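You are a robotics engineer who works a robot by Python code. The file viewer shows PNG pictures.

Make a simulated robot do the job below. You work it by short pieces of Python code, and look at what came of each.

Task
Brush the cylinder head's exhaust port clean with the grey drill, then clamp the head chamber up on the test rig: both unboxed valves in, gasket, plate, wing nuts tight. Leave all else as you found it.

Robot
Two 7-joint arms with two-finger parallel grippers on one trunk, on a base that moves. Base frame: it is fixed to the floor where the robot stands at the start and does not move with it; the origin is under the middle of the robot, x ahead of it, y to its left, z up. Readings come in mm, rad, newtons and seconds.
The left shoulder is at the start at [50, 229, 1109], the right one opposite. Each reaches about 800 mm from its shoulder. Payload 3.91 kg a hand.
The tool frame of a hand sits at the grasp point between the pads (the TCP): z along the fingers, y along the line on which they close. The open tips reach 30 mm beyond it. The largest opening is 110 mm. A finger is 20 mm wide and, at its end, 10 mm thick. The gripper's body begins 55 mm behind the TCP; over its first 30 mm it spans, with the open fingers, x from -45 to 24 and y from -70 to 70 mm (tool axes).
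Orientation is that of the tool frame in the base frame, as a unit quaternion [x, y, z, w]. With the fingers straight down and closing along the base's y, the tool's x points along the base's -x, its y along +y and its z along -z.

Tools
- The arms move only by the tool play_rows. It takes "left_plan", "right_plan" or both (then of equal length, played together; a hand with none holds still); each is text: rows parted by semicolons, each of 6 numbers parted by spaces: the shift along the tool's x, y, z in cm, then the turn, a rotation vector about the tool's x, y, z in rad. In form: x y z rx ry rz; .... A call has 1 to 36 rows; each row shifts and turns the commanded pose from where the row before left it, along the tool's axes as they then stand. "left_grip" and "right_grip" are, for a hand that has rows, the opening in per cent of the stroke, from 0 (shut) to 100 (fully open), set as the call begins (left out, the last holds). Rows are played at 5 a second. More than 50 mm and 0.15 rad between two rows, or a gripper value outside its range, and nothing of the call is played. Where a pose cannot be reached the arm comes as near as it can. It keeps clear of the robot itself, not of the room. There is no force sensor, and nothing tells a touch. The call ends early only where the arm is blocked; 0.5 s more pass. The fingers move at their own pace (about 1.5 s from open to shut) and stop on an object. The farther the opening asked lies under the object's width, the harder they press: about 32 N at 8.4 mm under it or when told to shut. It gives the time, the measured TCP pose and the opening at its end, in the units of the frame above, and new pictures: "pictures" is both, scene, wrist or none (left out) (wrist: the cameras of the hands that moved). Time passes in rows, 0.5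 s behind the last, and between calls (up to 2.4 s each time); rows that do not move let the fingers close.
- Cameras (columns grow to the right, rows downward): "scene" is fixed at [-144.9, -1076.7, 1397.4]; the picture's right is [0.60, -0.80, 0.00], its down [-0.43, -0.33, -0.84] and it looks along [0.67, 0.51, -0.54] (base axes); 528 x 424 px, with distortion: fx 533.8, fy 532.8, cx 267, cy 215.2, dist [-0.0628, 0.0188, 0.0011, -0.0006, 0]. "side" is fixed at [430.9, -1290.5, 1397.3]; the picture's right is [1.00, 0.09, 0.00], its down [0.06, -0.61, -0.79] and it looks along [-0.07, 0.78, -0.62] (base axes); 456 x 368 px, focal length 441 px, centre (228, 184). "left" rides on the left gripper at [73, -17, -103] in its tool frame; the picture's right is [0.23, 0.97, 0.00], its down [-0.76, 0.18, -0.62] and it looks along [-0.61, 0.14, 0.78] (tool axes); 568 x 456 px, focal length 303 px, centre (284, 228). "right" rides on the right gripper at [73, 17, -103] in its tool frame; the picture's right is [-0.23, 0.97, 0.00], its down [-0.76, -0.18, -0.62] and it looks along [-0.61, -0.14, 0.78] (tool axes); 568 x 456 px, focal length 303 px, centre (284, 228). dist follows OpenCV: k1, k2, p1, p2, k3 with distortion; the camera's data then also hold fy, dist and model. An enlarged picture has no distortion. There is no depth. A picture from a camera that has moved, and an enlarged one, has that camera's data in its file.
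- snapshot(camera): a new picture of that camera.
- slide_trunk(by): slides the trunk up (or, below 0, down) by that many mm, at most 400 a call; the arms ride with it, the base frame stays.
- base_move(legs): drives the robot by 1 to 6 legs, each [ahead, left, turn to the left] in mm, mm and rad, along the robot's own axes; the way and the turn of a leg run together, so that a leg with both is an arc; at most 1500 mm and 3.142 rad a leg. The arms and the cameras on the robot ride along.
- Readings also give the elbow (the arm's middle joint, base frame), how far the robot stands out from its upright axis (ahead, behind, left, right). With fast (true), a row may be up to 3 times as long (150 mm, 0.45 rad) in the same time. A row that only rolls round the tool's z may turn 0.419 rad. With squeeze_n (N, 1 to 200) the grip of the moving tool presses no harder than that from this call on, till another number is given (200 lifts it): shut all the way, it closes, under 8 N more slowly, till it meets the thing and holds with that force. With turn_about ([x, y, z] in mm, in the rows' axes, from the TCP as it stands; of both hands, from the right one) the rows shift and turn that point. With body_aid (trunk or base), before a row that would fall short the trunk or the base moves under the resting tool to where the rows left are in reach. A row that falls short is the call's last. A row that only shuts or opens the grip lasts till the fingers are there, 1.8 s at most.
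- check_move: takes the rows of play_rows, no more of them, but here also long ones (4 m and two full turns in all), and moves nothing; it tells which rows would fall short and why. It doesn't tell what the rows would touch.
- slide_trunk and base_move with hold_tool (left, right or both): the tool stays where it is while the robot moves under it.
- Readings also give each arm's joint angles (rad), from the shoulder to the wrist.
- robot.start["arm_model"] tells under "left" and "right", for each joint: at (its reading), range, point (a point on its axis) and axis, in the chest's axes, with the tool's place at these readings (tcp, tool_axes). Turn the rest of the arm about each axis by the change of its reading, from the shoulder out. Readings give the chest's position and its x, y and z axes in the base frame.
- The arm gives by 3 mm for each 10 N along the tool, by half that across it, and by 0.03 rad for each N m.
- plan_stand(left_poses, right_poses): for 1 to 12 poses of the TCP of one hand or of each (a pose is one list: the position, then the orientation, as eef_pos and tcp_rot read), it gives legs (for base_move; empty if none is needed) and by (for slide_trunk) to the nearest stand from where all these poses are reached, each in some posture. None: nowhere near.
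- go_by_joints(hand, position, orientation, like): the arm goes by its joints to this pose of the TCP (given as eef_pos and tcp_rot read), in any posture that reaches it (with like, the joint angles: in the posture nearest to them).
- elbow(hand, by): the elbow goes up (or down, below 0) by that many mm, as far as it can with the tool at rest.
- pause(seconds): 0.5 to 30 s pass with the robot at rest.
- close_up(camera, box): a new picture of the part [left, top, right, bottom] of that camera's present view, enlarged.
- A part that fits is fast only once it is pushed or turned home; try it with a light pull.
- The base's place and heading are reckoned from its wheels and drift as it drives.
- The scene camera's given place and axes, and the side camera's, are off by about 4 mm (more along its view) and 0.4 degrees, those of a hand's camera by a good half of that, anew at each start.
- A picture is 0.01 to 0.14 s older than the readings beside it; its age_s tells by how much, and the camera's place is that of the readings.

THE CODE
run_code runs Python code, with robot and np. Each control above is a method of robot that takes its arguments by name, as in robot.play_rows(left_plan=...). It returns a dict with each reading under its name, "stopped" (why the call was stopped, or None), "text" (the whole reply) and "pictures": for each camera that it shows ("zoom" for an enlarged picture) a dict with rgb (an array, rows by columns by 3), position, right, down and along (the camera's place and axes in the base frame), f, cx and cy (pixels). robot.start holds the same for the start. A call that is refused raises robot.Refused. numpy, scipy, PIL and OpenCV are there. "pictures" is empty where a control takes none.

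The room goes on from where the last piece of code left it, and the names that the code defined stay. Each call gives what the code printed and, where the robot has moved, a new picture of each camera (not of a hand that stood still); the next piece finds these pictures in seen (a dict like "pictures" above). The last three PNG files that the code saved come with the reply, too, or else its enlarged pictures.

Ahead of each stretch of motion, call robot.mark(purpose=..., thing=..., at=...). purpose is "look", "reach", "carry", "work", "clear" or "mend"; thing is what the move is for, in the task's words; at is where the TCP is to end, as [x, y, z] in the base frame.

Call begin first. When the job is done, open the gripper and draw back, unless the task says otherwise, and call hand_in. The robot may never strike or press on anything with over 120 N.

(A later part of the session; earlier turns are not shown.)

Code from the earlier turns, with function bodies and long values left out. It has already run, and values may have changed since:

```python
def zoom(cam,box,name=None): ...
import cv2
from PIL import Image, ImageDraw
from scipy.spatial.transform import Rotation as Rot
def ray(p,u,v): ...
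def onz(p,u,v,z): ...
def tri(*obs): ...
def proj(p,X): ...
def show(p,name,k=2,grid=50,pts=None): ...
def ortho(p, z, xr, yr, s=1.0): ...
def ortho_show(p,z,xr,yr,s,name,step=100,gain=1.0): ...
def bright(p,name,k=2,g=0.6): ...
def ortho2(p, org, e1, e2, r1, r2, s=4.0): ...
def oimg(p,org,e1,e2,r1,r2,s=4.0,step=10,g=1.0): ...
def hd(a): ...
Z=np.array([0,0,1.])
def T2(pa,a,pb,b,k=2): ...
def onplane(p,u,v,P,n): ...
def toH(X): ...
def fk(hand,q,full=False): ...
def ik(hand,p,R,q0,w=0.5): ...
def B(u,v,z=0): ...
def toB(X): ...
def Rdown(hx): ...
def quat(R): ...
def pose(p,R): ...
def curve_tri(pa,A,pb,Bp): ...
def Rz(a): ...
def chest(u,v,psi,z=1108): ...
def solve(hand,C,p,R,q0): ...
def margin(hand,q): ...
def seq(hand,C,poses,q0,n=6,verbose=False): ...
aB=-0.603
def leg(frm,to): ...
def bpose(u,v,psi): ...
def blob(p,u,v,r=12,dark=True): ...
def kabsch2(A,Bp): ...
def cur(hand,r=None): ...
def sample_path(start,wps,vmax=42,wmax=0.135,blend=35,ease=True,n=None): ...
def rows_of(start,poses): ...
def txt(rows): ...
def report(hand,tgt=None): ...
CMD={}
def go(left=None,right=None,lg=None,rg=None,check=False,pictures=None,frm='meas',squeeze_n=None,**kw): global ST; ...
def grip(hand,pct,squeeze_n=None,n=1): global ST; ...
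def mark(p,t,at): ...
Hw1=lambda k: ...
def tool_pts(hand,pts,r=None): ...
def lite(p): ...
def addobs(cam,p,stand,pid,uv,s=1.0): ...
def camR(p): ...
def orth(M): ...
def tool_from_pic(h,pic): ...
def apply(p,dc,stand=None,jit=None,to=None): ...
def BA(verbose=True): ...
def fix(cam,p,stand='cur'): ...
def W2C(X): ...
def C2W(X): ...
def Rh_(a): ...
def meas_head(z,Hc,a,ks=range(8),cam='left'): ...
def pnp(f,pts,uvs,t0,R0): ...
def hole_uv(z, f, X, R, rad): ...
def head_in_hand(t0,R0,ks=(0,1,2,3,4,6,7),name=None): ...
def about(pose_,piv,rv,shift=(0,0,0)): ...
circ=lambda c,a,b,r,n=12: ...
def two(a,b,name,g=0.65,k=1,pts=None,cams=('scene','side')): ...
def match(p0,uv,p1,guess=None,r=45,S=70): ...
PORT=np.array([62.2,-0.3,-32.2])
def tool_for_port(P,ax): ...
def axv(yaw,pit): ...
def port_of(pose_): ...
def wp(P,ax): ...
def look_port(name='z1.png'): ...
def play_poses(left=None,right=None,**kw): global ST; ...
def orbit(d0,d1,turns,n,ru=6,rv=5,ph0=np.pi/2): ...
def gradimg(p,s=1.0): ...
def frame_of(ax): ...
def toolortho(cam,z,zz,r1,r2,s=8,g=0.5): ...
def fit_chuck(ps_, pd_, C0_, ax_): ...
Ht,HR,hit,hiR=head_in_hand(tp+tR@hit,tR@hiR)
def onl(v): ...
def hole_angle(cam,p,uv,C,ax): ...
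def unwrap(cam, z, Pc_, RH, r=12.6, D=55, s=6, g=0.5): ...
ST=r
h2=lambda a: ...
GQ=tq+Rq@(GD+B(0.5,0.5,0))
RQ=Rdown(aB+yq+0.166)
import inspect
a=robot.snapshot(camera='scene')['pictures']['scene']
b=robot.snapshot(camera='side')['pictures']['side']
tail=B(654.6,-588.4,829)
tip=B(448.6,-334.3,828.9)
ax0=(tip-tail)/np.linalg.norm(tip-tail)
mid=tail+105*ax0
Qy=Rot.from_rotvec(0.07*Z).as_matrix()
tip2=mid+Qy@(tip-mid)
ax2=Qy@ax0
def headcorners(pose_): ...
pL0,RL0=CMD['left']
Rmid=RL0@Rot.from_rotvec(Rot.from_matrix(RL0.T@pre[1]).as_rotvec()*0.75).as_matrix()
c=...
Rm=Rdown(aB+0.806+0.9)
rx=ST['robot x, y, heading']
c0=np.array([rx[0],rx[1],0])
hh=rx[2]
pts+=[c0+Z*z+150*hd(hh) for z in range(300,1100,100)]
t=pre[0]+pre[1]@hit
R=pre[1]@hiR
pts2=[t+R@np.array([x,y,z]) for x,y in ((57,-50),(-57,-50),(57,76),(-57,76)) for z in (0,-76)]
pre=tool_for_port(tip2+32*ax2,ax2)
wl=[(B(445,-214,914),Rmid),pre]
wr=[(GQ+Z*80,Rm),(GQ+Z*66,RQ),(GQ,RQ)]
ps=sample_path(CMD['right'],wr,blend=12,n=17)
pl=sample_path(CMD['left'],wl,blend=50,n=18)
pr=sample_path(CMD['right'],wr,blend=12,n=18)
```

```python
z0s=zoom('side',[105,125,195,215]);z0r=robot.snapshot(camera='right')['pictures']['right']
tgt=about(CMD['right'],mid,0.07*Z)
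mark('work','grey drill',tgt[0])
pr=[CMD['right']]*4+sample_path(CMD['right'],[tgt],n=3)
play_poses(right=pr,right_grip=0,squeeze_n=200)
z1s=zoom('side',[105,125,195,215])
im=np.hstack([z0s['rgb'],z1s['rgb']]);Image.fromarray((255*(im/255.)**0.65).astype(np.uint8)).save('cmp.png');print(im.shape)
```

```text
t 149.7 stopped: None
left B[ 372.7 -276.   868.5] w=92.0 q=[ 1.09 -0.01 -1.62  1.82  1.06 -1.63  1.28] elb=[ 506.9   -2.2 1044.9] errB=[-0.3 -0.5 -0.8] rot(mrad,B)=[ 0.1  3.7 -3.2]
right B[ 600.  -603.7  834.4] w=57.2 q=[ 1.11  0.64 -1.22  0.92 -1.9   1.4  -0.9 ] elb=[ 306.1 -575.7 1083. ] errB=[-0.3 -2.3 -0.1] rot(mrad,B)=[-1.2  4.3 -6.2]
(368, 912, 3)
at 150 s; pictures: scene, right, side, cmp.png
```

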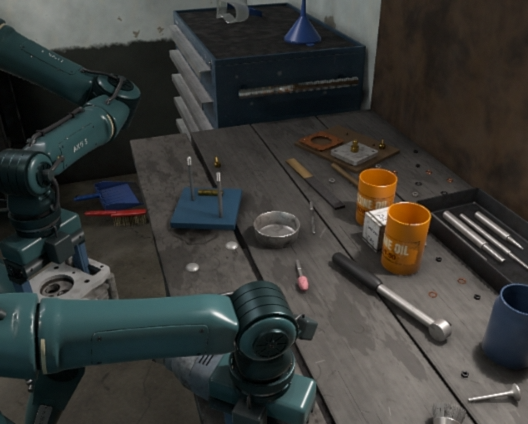

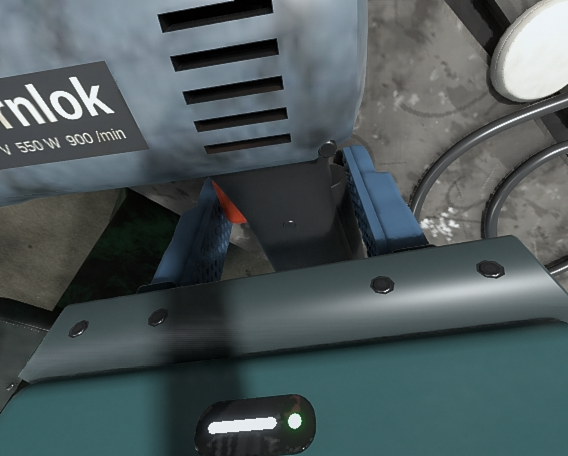

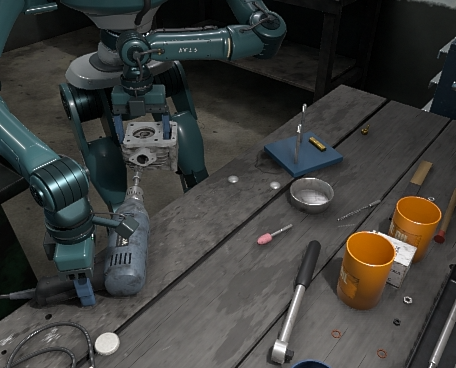

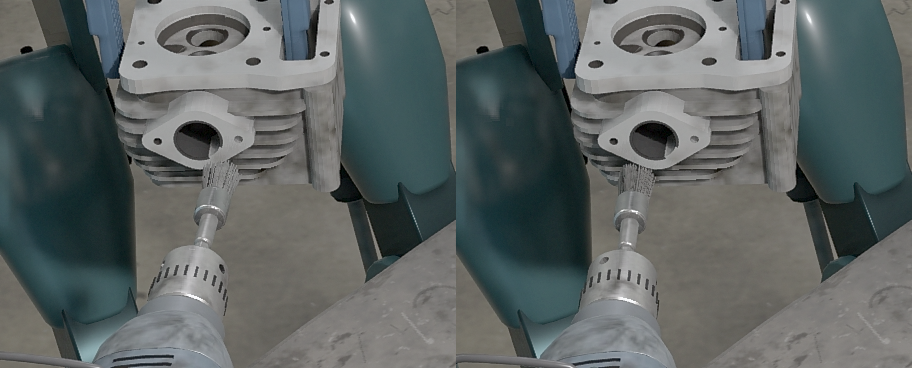

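```python
Ht,HR=CMD['left'][0]+CMD['left'][1]@hit,CMD['left'][1]@hiR
Ht,HR,hit_n,hiR_n=head_in_hand(Ht,HR)
print('old hit',hit)
Pm=Ht+HR@PORT;print('port by left cam',toB(Pm),'cmd',toB(port_of(CMD['left'])))
zs=zoom('side',[102,143,178,204]);f=fix('side',zs)
cp=[Pm+13*(np.cos(t)*HR[:,1]+np.sin(t)*HR[:,2]) for t in np.linspace(0,2*np.pi,17)]
e1=np.cross(ax2,Z)
bp=[tip2-d*ax2+r*s*e1 for d,r in ((0,10.5),(21,9.5),(37,8.5),(59,3),(75,3)) for s in (-1,0,1)]
q=dict(f);q['rgb']=(255*(f['rgb']/255.)**0.7).astype(np.uint8)
show(q,'z.png',k=3,pts=cp+bp)
```

```text
head B [ 371.4 -275.4  860.1] tilt [ 5.4 -1.7] yaw -47.1 rms 0.13 | in tool [ 0.4 -0.   8.3] [-0.7 35.3 -0.8] [4.1 4.  3.9 4.1 2.2 2.7 1.7]
old hit [ 0.4 -0.1  8.2]
port by left cam [ 413.4 -321.1  827.6] cmd [ 415.  -321.1  828.9]
at 152 s; pictures: z.png
```

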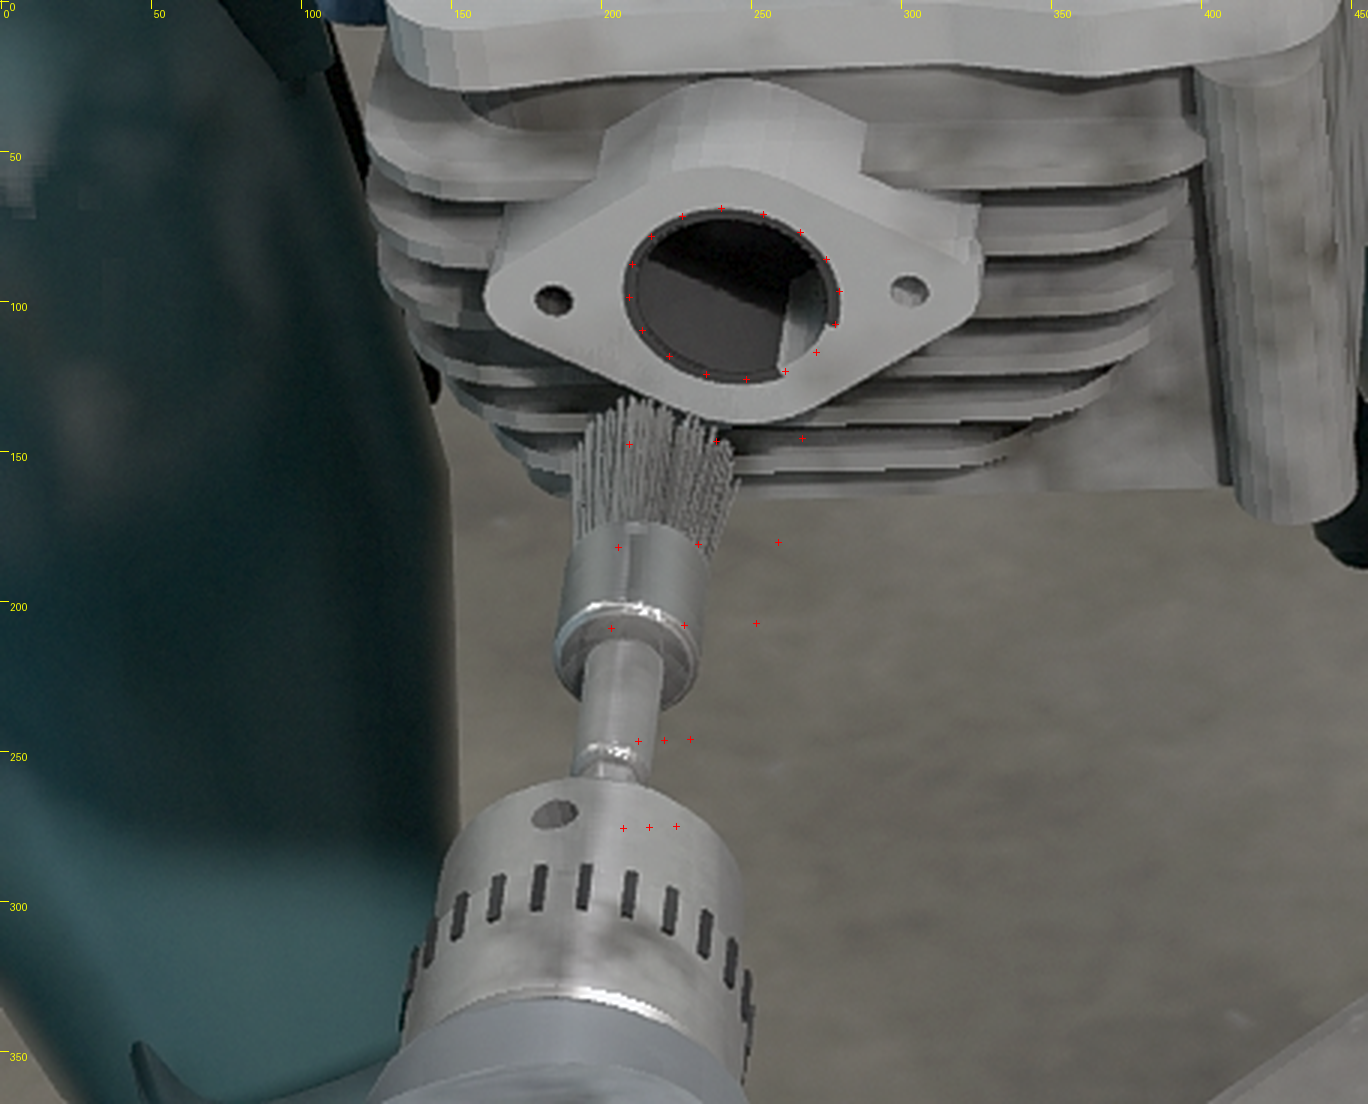

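```python
def ring(c,ax,r,n=24):
    e1=np.cross(ax,Z);e1/=np.linalg.norm(e1);e2=np.cross(e1,ax)
    return [c+r*(np.cos(t)*e1+np.sin(t)*e2) for t in np.linspace(0,2*np.pi,n,endpoint=False)]
def px(u,v,k): return np.array([(u+.5)/k-.5,(v+.5)/k-.5])
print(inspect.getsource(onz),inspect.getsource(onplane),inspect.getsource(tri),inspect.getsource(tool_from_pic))
f0=fix('side',z0s)
fer=onz(f,*px(626.5,663,3),829.0) if onz.__code__.co_argcount==4 else onz(f,px(626.5,663,3),829.0)
print('ferrule rear',toB(fer))
q=dict(f0);q['rgb']=(255*(f0['rgb']/255.)**0.7).astype(np.uint8)
show(q,'z0.png',k=3,pts=ring(tip-37*ax0,ax0,8.8)+ring(tip,ax0,10.5)+ring(tip-75*ax0,ax0,19))
# right camera before/after
z1r=robot.snapshot(camera='right')['pictures']['right']
g0=cv2.cvtColor(z0r['rgb'],cv2.COLOR_RGB2GRAY);g1=cv2.cvtColor(z1r['rgb'],cv2.COLOR_RGB2GRAY)
m=np.zeros_like(g0);m[10:170,5:335]=255
c0_=cv2.goodFeaturesToTrack(g0,60,0.05,6,mask=m)
c1_,st_,er_=cv2.calcOpticalFlowPyrLK(g0,g1,c0_,c0_+np.float32([8,-10]),winSize=(21,21),maxLevel=1,flags=cv2.OPTFLOW_USE_INITIAL_FLOW)
print(np.c_[c0_[:,0],(c1_-c0_)[:,0],er_][:40])
```

```text
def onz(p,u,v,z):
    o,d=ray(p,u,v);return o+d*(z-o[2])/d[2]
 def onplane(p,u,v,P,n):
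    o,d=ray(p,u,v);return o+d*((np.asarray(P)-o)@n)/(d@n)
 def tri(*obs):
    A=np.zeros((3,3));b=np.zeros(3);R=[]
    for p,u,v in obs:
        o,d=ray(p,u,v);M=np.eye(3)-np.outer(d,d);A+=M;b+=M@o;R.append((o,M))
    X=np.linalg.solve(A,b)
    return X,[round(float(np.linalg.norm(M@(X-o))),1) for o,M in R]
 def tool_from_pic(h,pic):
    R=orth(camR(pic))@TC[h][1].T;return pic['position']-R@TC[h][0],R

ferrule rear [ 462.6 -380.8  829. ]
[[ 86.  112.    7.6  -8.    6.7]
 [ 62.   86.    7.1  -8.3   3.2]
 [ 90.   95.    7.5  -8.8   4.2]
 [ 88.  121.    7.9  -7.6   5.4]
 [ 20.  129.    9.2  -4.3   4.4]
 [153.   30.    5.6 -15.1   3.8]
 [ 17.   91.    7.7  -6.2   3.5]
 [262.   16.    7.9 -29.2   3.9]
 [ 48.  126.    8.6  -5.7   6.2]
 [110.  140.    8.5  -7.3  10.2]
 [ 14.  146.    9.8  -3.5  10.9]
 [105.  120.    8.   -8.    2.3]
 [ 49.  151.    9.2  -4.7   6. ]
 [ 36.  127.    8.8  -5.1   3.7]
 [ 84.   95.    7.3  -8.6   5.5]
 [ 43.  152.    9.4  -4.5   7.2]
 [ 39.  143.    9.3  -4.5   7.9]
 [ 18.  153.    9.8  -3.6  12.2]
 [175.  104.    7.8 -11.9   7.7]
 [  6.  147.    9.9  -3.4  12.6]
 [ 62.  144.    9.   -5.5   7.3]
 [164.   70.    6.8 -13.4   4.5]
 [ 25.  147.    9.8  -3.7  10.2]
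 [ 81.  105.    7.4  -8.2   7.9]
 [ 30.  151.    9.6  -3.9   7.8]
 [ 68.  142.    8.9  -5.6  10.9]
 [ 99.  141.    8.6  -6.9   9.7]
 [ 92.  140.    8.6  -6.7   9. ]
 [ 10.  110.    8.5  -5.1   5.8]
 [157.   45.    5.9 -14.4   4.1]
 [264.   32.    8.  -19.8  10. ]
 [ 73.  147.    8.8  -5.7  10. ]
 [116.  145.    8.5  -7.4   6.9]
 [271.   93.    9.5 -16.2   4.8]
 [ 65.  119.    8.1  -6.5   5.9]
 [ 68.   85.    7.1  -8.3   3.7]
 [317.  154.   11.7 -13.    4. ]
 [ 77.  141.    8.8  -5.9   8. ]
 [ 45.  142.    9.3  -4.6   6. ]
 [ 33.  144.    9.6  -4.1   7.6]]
at 154 s; pictures: z0.png
```

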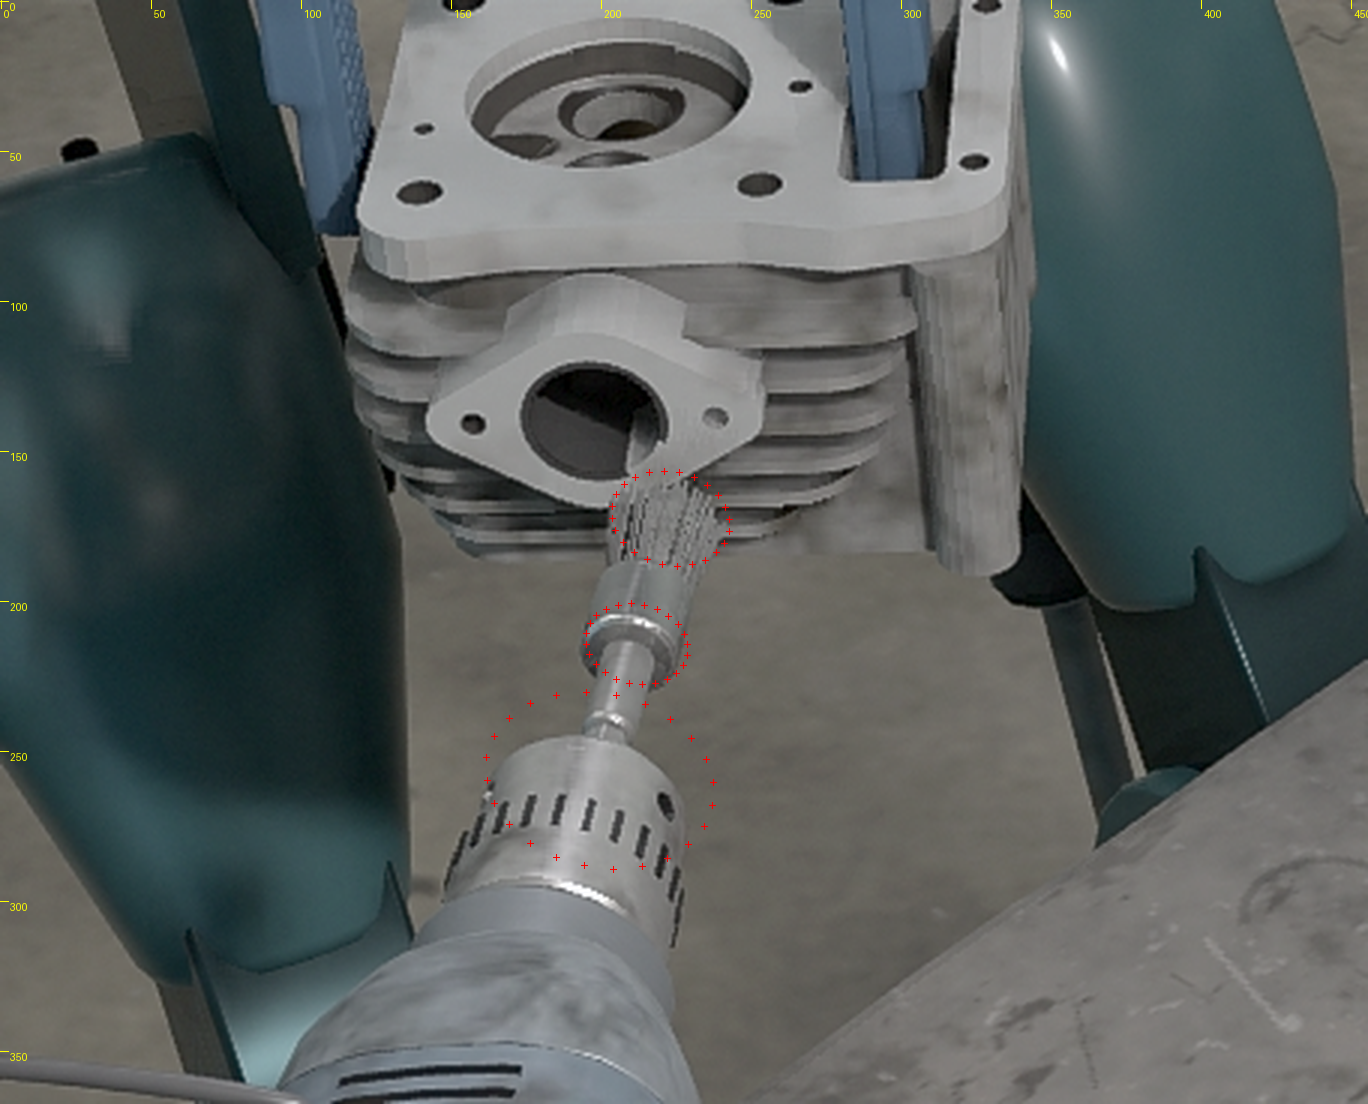

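```python
fa=fix('right',z0r);fb=fix('right',z1r)
d_=(c1_-c0_)[:,0];ok=(er_[:,0]<9)&(d_[:,1]>-17)
A_=np.array([onz(fa,*p,857) for p in c0_[ok,0]]);B_=np.array([onz(fb,*p,857) for p in c1_[ok,0]])
ca,cb=A_.mean(0),B_.mean(0);H=(A_-ca)[:,:2].T@(B_-cb)[:,:2];ang=np.arctan2(H[0,1]-H[1,0],H[0,0]+H[1,1])
Qd=Rot.from_rotvec(ang*Z).as_matrix();print('ang',ang,'res',np.abs((A_-ca)@Qd.T+cb-B_).max(),toB(cb-ca))
fer0=onz(f0,*px(634,652,3),828.5);print('fer0',toB(fer0),'dist to tip',(tip-fer0)@ax0)
fer1=Qd@(fer0-ca)+cb;print('pred',toB(fer1),'obs on z',toB(onz(f,*px(626.5,663,3),828.5)))
ax3=Qd@ax0;print('yaw',np.arctan2(-toB(ax3)[0],toB(ax3)[1]))
print('obs on axial plane',toB(onplane(f,*px(626.5,663,3),fer1,ax3)))
# drill axis from side picture: ferrule and chuck/body centres
for (u,v) in [(626.5,663),(578,1090)]: print(toB(onz(f,*px(u,v,3),828.5)))
```

```text
ang 0.09711049825925172 res 0.32157049328736775 [5.7 1.1 0. ]
fer0 [ 472.8 -364.5  828.5] dist to tip 38.739713034714654
pred [ 462.1 -377.2  828.5] obs on z [ 462.1 -380.4  828.5]
yaw 0.778344545697532
obs on axial plane [ 460.2 -379.1  826.8]
[ 462.1 -380.4  828.5]
[ 517.  -434.7  828.5]
at 154 s; pictures: none, as the robot has not moved
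```

```python
axq=axv(0.785,0);TIP=B(461.1,-379.7,827.7)+38.5*axq
OFFP=B(-1.7,-0.1,-1.7)
print(toB(TIP));c=headcorners(wp(TIP-50*axq,axq));print(c.min(0),c.max(0))
t_=wp(TIP+1.0*axq,axq)
mark('work',"brush the exhaust port",t_[0])
go(left=[t_],frm='cmd',vmax=16)
def sideview(name,box=[108,147,184,208],k=3,pts=None,g=0.7):
    z=zoom('side',box);f=fix('side',z);q=dict(f);q['rgb']=(255*(f['rgb']/255.)**g).astype(np.uint8)
    show(q,name,k=k,pts=pts);return f
f=sideview('z.png',pts=ring(TIP+axq,axq,13,16)+ring(TIP-38.5*axq,axq,8.8,16))
```

```text
[ 433.9 -352.5  827.7]
[ 351.5 -419.2  785.6] [ 521.2 -249.5  861.6]
rows 4 t 155.5 stopped: None chest z 1191.4
left B[ 391.6 -307.   870.1] w=92.0 q=[ 1.1  -0.09 -1.6   1.67  1.08 -1.61  1.24] elb=[ 502.3  -26.1 1055.5] errB=[0.3 0.5 0.3] rot(mrad,B)=[-0.7  2.2  5.6]
at 156 s; pictures: scene, left, side, z.png
```

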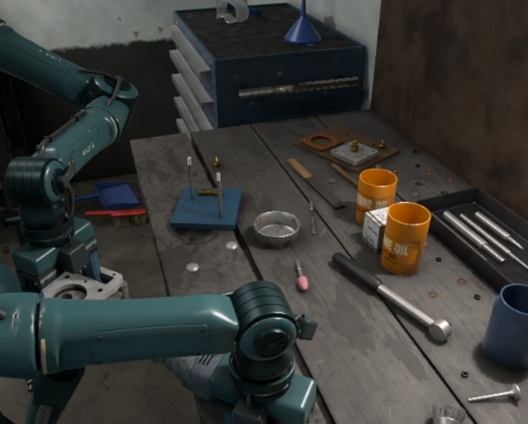

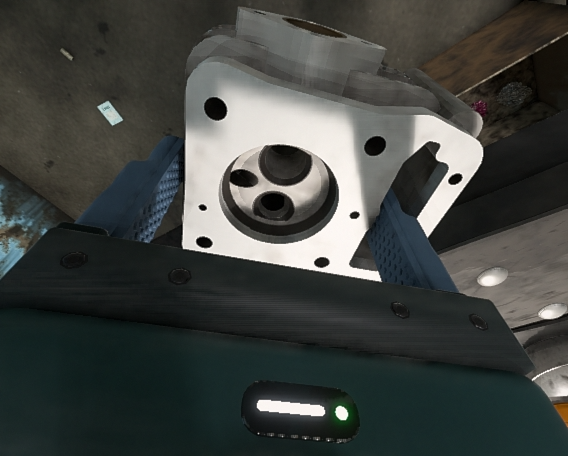

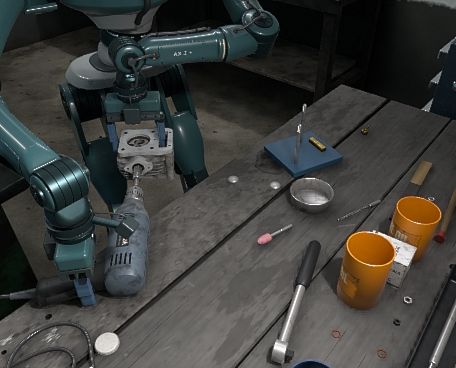

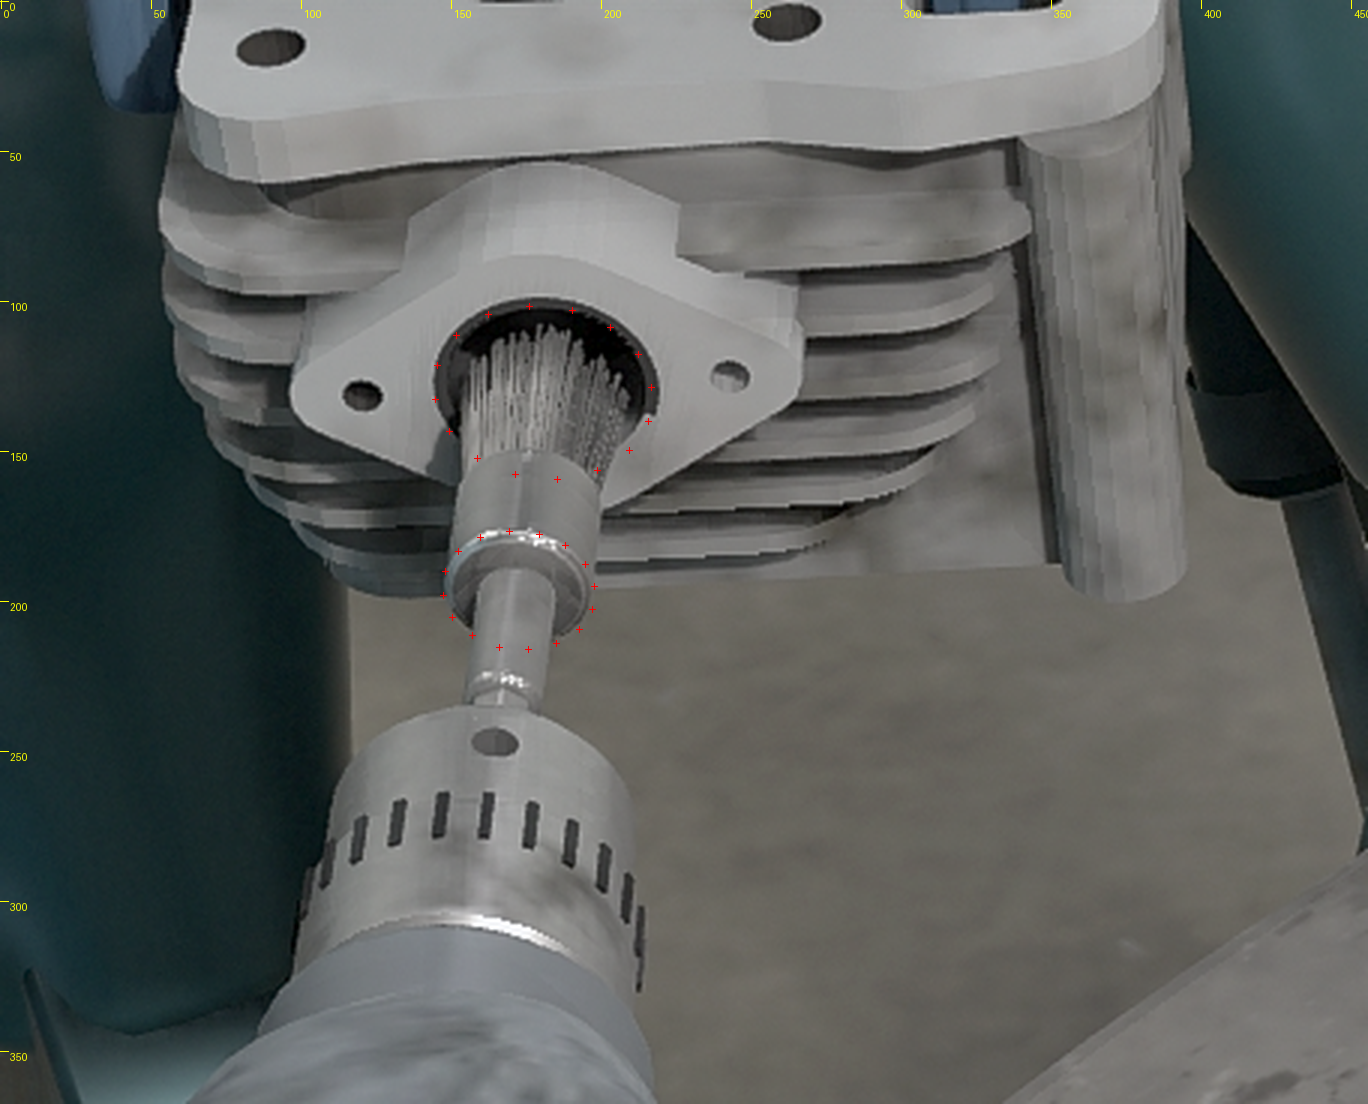

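```python
OFFP=OFFP+0.6*np.cross(axq,Z)+0.75*Z
def seatview(name=None,marks=True,g=0.45,k=2):
    z=zoom('left',[236,176,316,240]);f=fix('left',z)
    tp,tR=tool_from_pic('left',z)
    t,R=head_in_hand_q()
    q=dict(f);q['rgb']=(255*(f['rgb']/255.)**g).astype(np.uint8)
    P=t+R@PORT
    pts=[P-d*R[:,0]+12*(np.cos(a)*R[:,2]+np.sin(a)*R[:,1]) for d in (19,28.5,38,50) for a in np.radians([112.5,157.5,202.5,247.5])] if marks else None
    if name: show(q,name,k=k,pts=pts)
    return q
def head_in_hand_q():
    import io,contextlib
    with contextlib.redirect_stdout(io.StringIO()):
        p,R=cur('left');t,R,a,b=head_in_hand(p+R@hit,R@hiR)
    return t,R
s0=seatview('s.png')
```

```text
at 158 s; pictures: s.png
```

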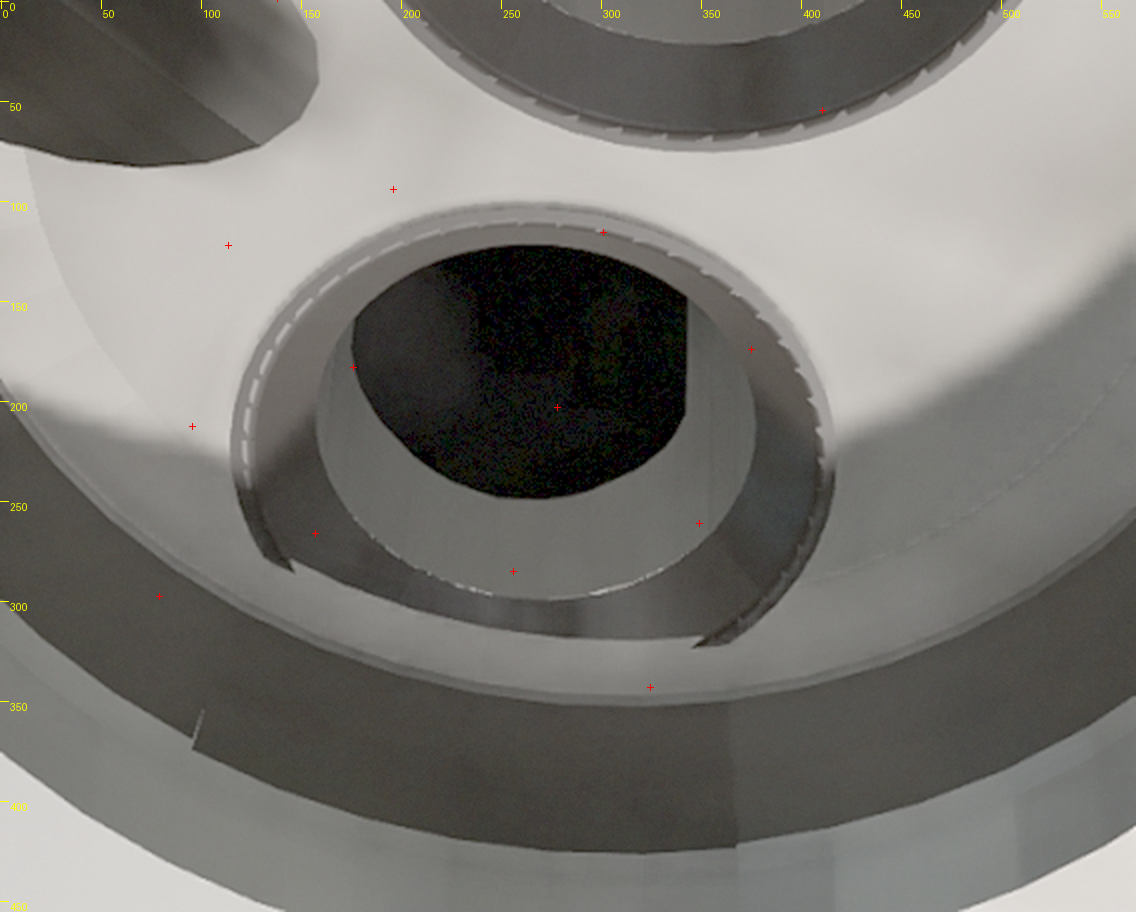

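```python
yH=np.cross(axq,Z)
def pq(d,a=0,r=0):
    a=np.radians(a);return wp(TIP-d*axq-r*(np.cos(a)*Z+np.sin(a)*yH),axq)
ref_side=f;ref_r=robot.snapshot(camera='right')['pictures']['right']
ps=[pq(5),pq(13),pq(21,180,2),pq(26,180,3.8),pq(30,180,3.8),pq(33,180,3.8),pq(36,180,3.8),pq(39,180,3.8),pq(44,180,3.8),pq(48,180,3.8)]
mark('work',"brush the exhaust port",ps[-1][0])
play_poses(left=ps)
f=sideview('z.png',pts=ring(TIP-48*axq+3.8*Z,axq,13,16)+ring(TIP-38.5*axq,axq,8.8,16))
s1=seatview('s.png')
def drill_shift(ref=None):
    ref=ref or ref_r;z=robot.snapshot(camera='right')['pictures']['right']
    g0=cv2.cvtColor(ref['rgb'],cv2.COLOR_RGB2GRAY);g1=cv2.cvtColor(z['rgb'],cv2.COLOR_RGB2GRAY)
    m=np.zeros_like(g0);m[10:170,5:335]=255
    c0=cv2.goodFeaturesToTrack(g0,60,0.05,6,mask=m);c1,s,e=cv2.calcOpticalFlowPyrLK(g0,g1,c0,None,winSize=(21,21),maxLevel=2)
    d=(c1-c0)[:,0];L=c0[:,0,0]<120
    print('drill in hand px: front',np.median(d[L],0).round(2),'rear',np.median(d[~L],0).round(2))
def track(fa,fb,box):
    g0=cv2.cvtColor(fa['rgb'],cv2.COLOR_RGB2GRAY);g1=cv2.cvtColor(fb['rgb'],cv2.COLOR_RGB2GRAY)
    x0,y0,x1,y1=box;T=g0[y0:y1,x0:x1];r=cv2.matchTemplate(g1,T,cv2.TM_CCOEFF_NORMED);_,mx,_,(x,y)=cv2.minMaxLoc(r)
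    def sub(a,b,c): return 0.5*(a-c)/(a-2*b+c)
    dx=sub(*r[y,x-1:x+2]) if 0<x<r.shape[1]-1 else 0;dy=sub(*r[y-1:y+2,x]) if 0<y<r.shape[0]-1 else 0
    return np.array([x+dx-x0,y+dy-y0]),mx
drill_shift();print(track(ref_side,f,(80,300,230,350)))
```

```text
t 162.3 stopped: None
left B[ 424.2 -341.1  873. ] w=92.0 q=[ 1.13 -0.16 -1.56  1.46  1.11 -1.59  1.1 ] elb=[ 495.6  -49.2 1061.5] errB=[-1.3  1.5  0.1] rot(mrad,B)=[3.9 7.8 2.7]
right B[ 600.5 -604.1  834. ] w=57.2 q=[ 1.11  0.64 -1.22  0.92 -1.9   1.4  -0.91] elb=[ 307.8 -572.4 1082. ] errB=[ 0.2 -2.7 -0.5] rot(mrad,B)=[ 1.5  1.3 -0.3]
drill in hand px: front [ 0.1 -0.3] rear [ 0.8 -0.3]
(array([ 1. , -0.2], dtype=float32), 0.9580000042915344)
at 164 s; pictures: scene, left, side, z.png, s.png
```

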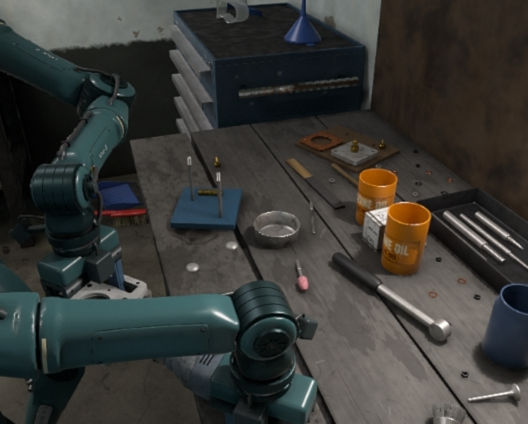

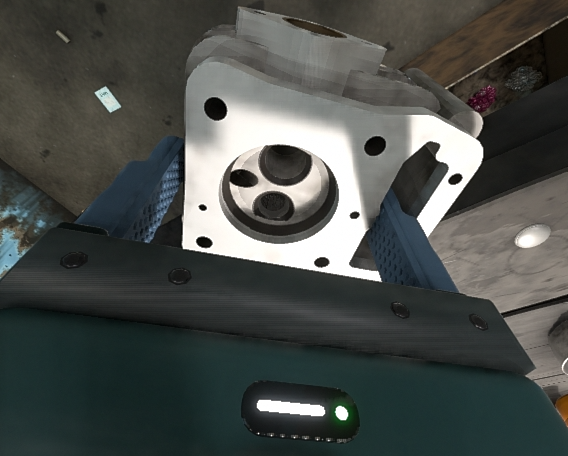

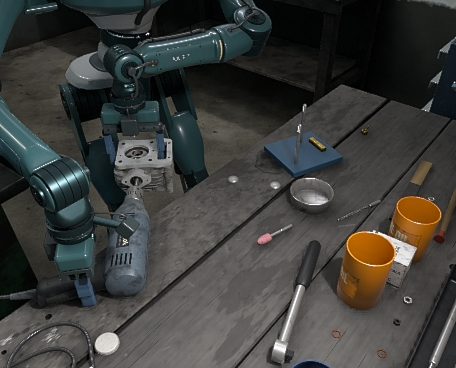

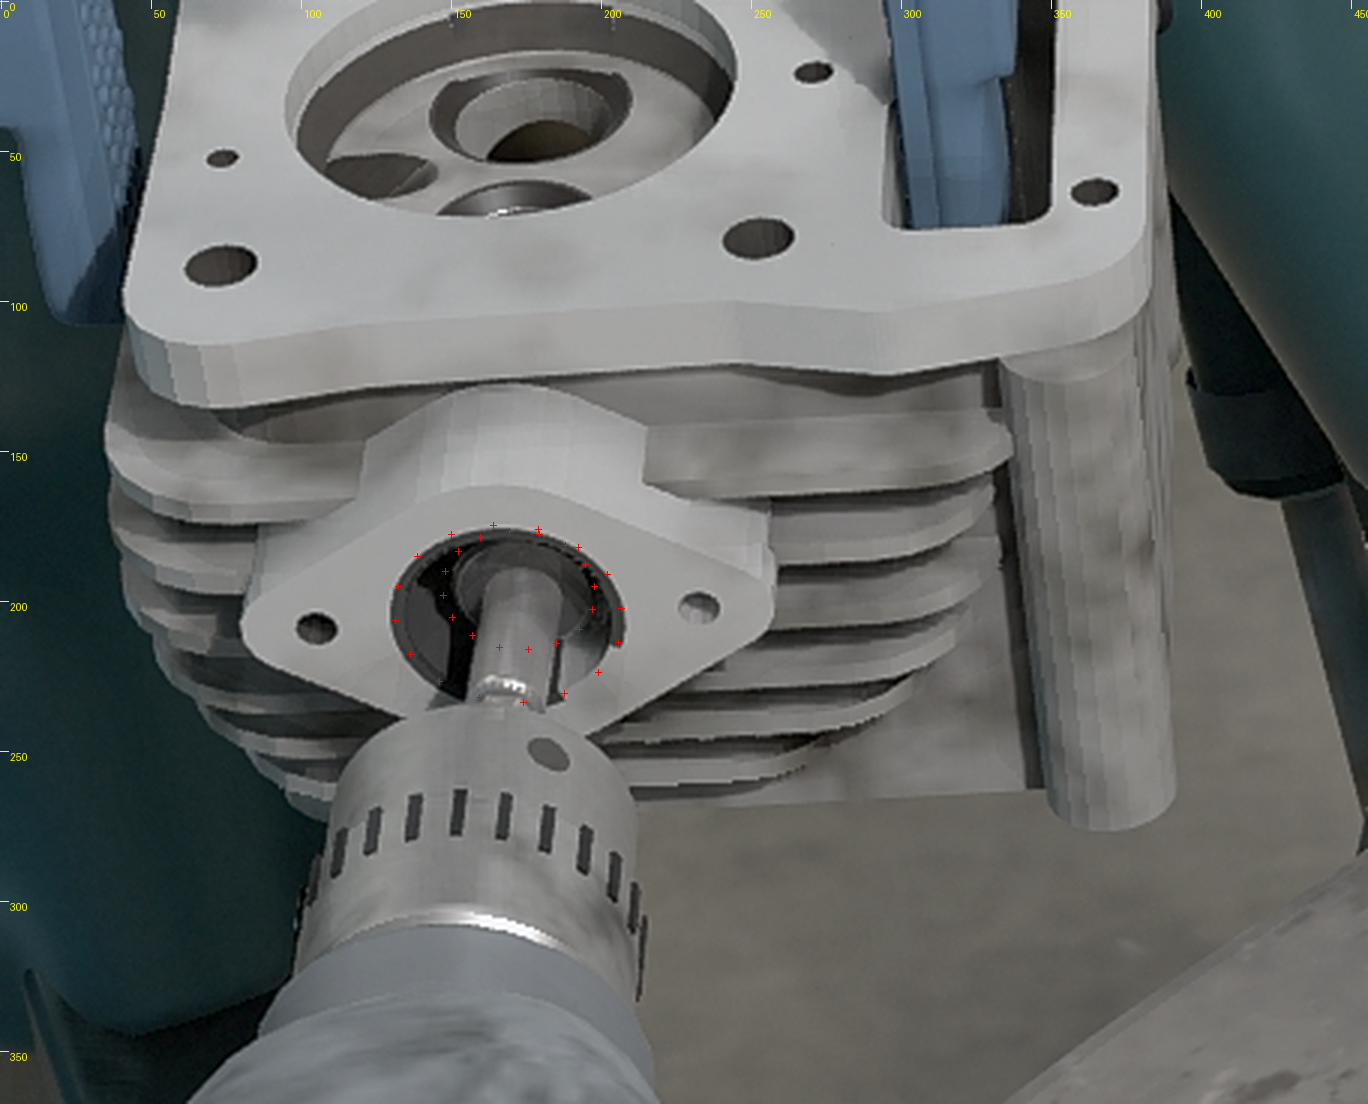

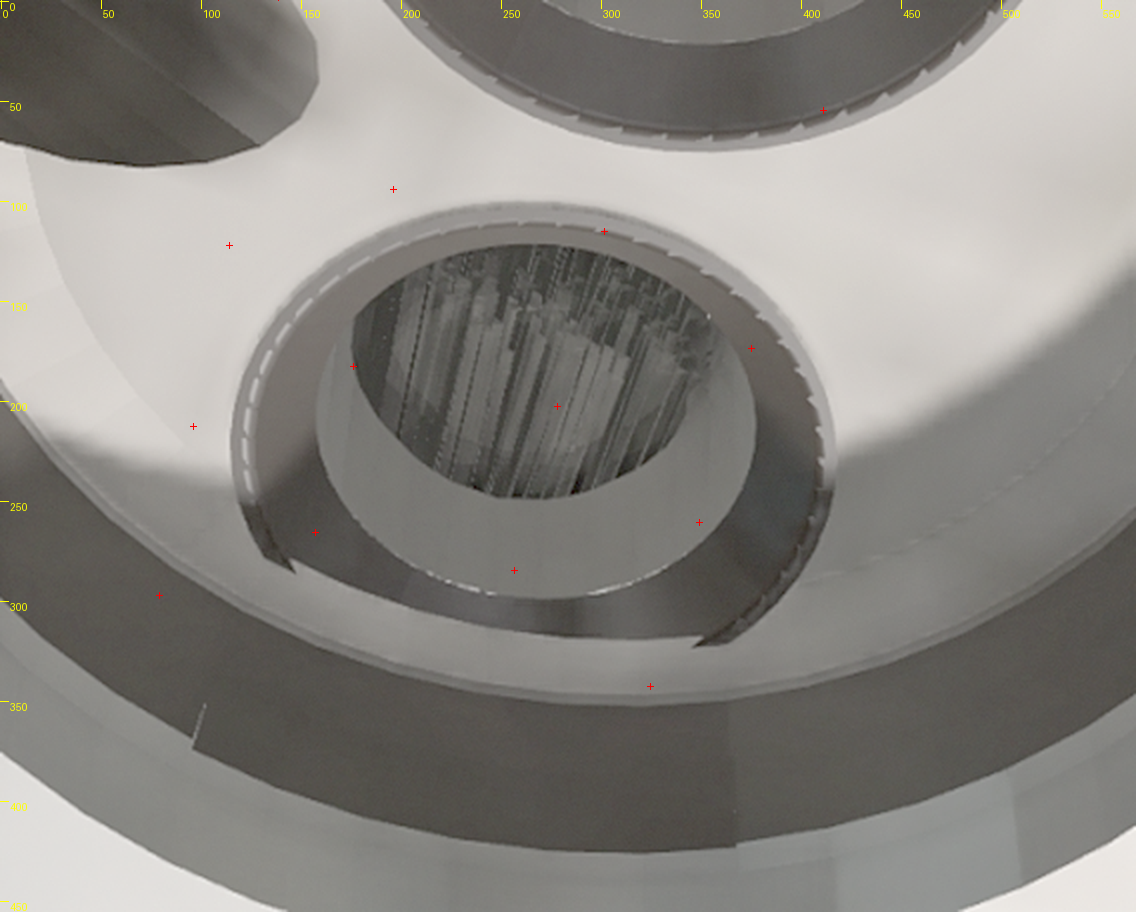

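```python
ps=[pq(d,185,3.8) for d in (44,39,36,33,30,27,24,21)]+[pq(19,185,1.5),pq(18)]
play_poses(left=ps)
f=sideview('z.png',pts=ring(TIP-18*axq,axq,13,16)+ring(TIP-38.5*axq,axq,8.8,16))
s1=seatview('s.png')
drill_shift();print(track(ref_side,f,(80,300,230,350)))
```

```text
t 168.5 stopped: None
left B[ 401.9 -320.5  868.8] w=92.0 q=[ 1.12 -0.11 -1.59  1.59  1.09 -1.6   1.19] elb=[ 498.8  -33.9 1053.9] errB=[-2.4  0.8 -0.3] rot(mrad,B)=[-0.6  2.2  2.7]
right B[ 600.6 -604.5  833.9] w=57.1 q=[ 1.11  0.64 -1.22  0.92 -1.91  1.4  -0.9 ] elb=[ 304.3 -574.8 1082.7] errB=[ 0.3 -3.1 -0.6] rot(mrad,B)=[-3.  -2.7 -2.3]
drill in hand px: front [ 0.  -0.6] rear [ 1.8 -0.5]
(array([2.7, 1.9], dtype=float32), 0.9533437490463257)
at 170 s; pictures: scene, left, side, z.png, s.png
```

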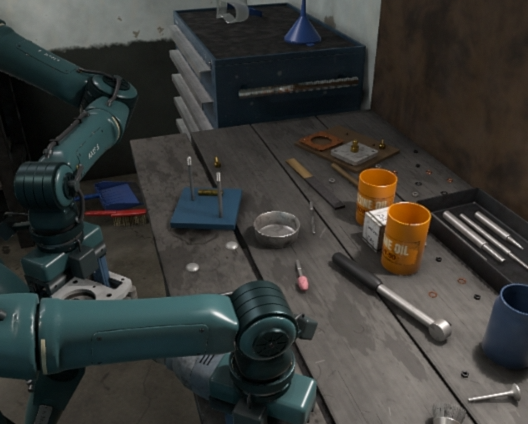

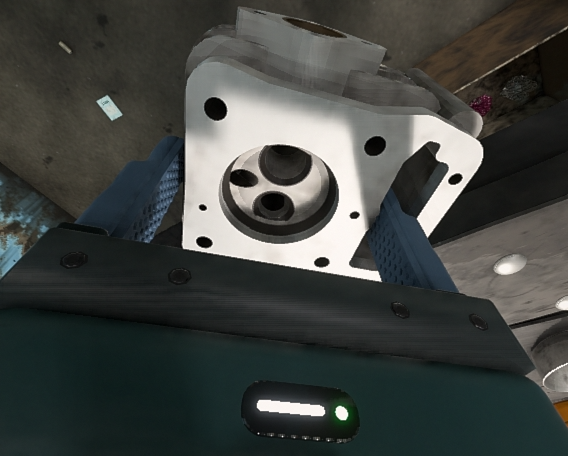

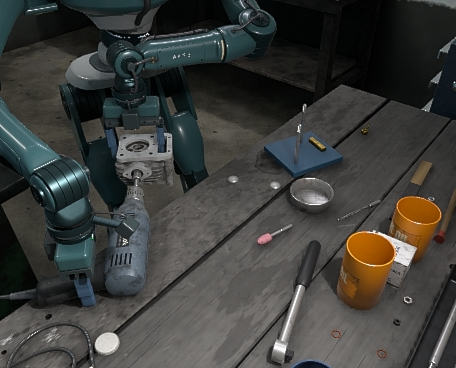

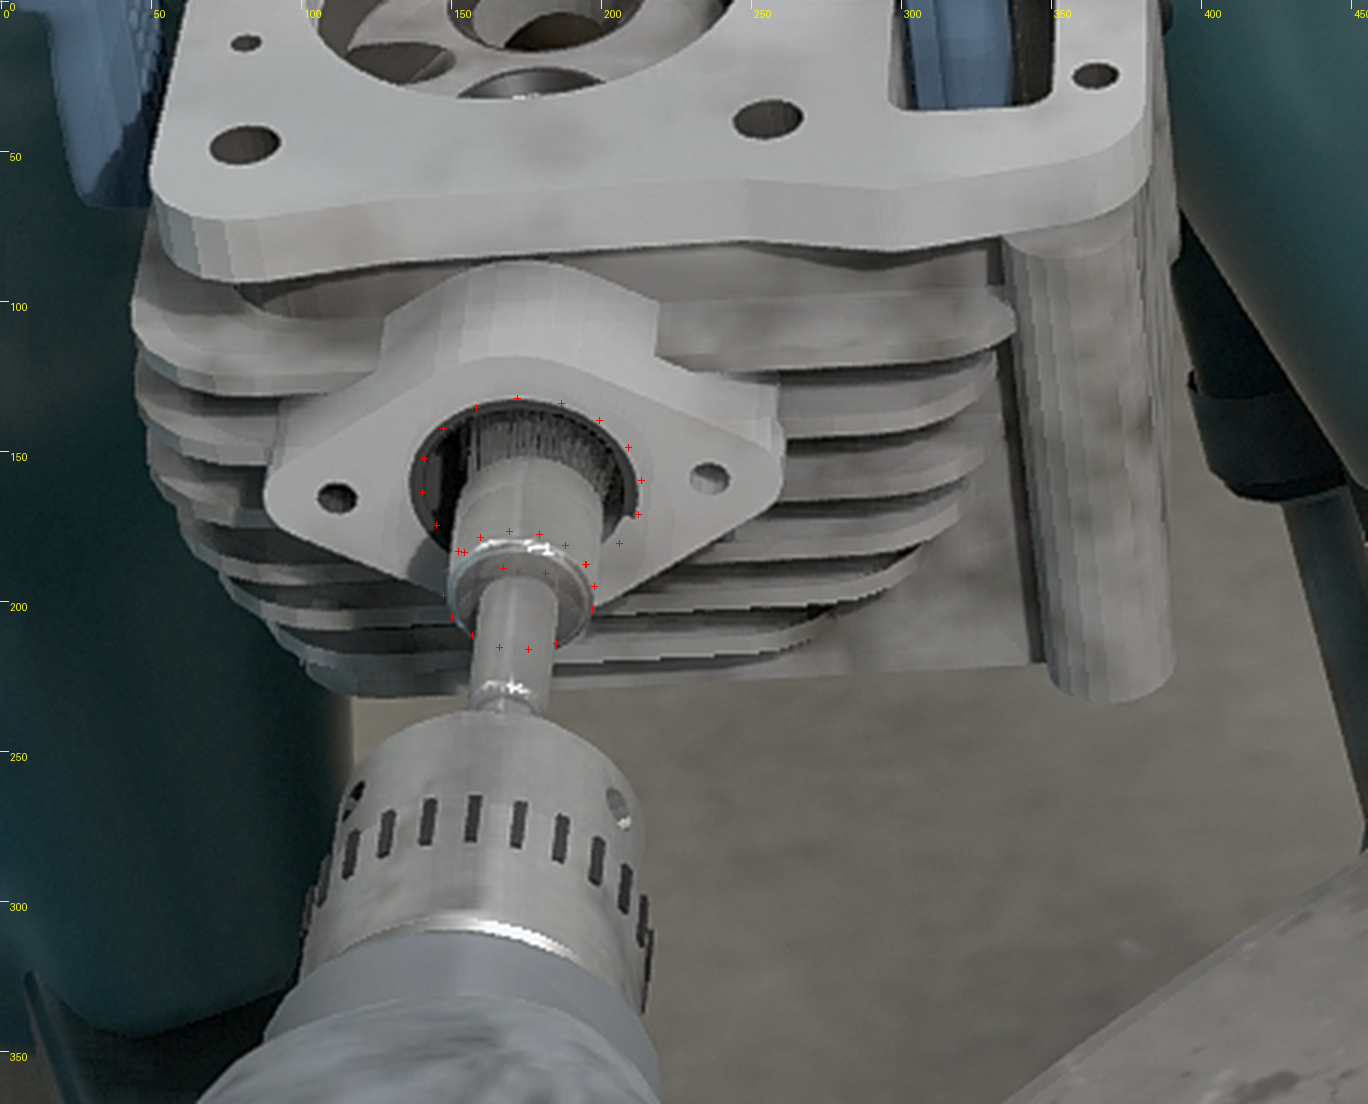

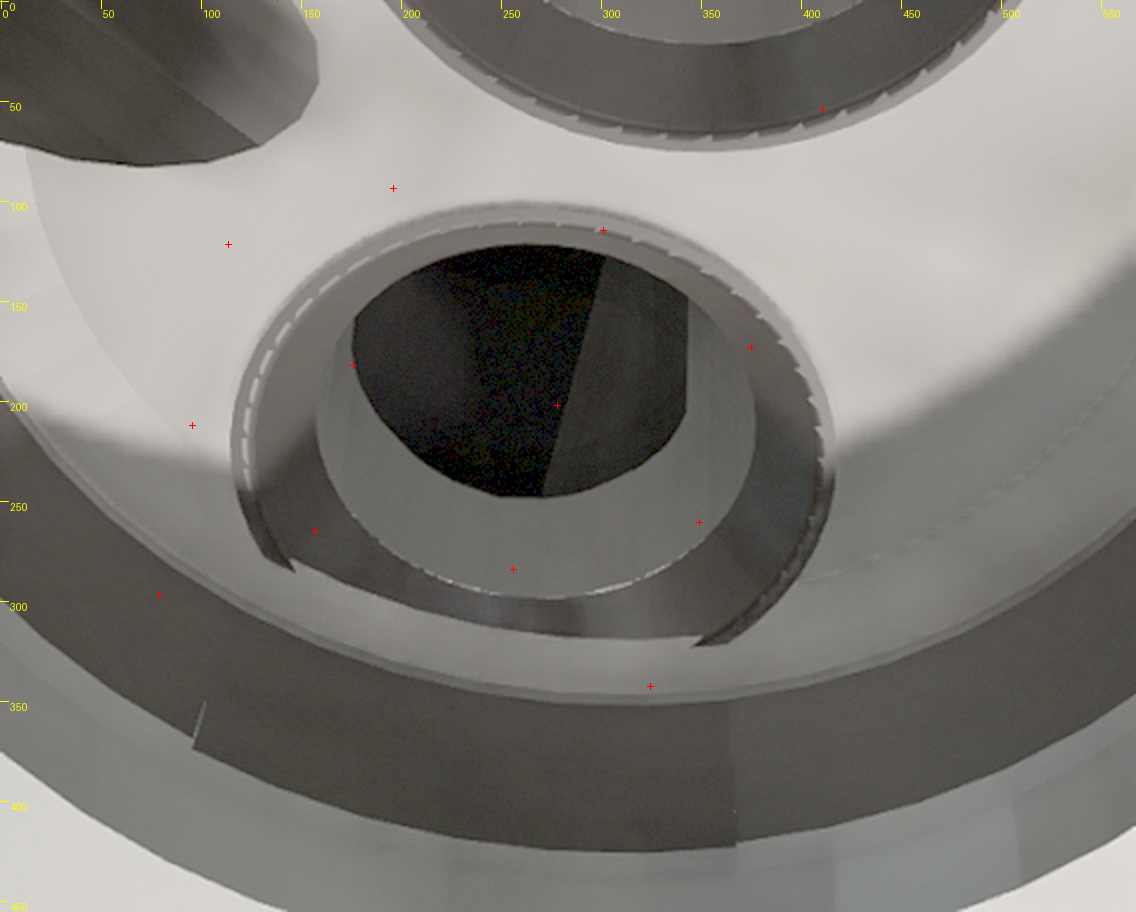

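```python
TIP=TIP+0.7*yH-1.0*axq
def orb(n,a0,per,r,dfun,ramp=2,sgn=1):
    out=[]
    for i in range(1,n+1):
        out.append(pq(dfun(i),a0+sgn*360*i/per,r*min(1,i/ramp)))
    return out
ps=orb(36,150,18,4.5,lambda i:min(18+7*i,37+3*np.sin(2*np.pi*i/12)))
play_poses(left=ps)
f=sideview('z.png',pts=ring(TIP-37*axq,axq,13,16)+ring(TIP-38.5*axq,axq,8.8,16))
s1=seatview('s.png')
drill_shift();print(track(ref_side,f,(80,300,230,350)))
```

```text
t 180.0 stopped: None
left B[ 416.5 -336.9  870.5] w=92.0 q=[ 1.12 -0.15 -1.57  1.5   1.1  -1.59  1.13] elb=[ 493.3  -46.1 1059.1] errB=[-0.8 -0.3 -2.5] rot(mrad,B)=[1.5 4.  2.7]
right B[ 600.7 -603.7  833.9] w=57.1 q=[ 1.11  0.64 -1.22  0.92 -1.91  1.4  -0.9 ] elb=[ 308.1 -573.9 1084.3] errB=[ 0.4 -2.3 -0.6] rot(mrad,B)=[-2.8  0.1 -2.3]
drill in hand px: front [ 0.4 -1.6] rear [ 2.2 -0.9]
(array([6.4, 0.9], dtype=float32), 0.970358669757843)
at 182 s; pictures: scene, left, side, z.png, s.png
```

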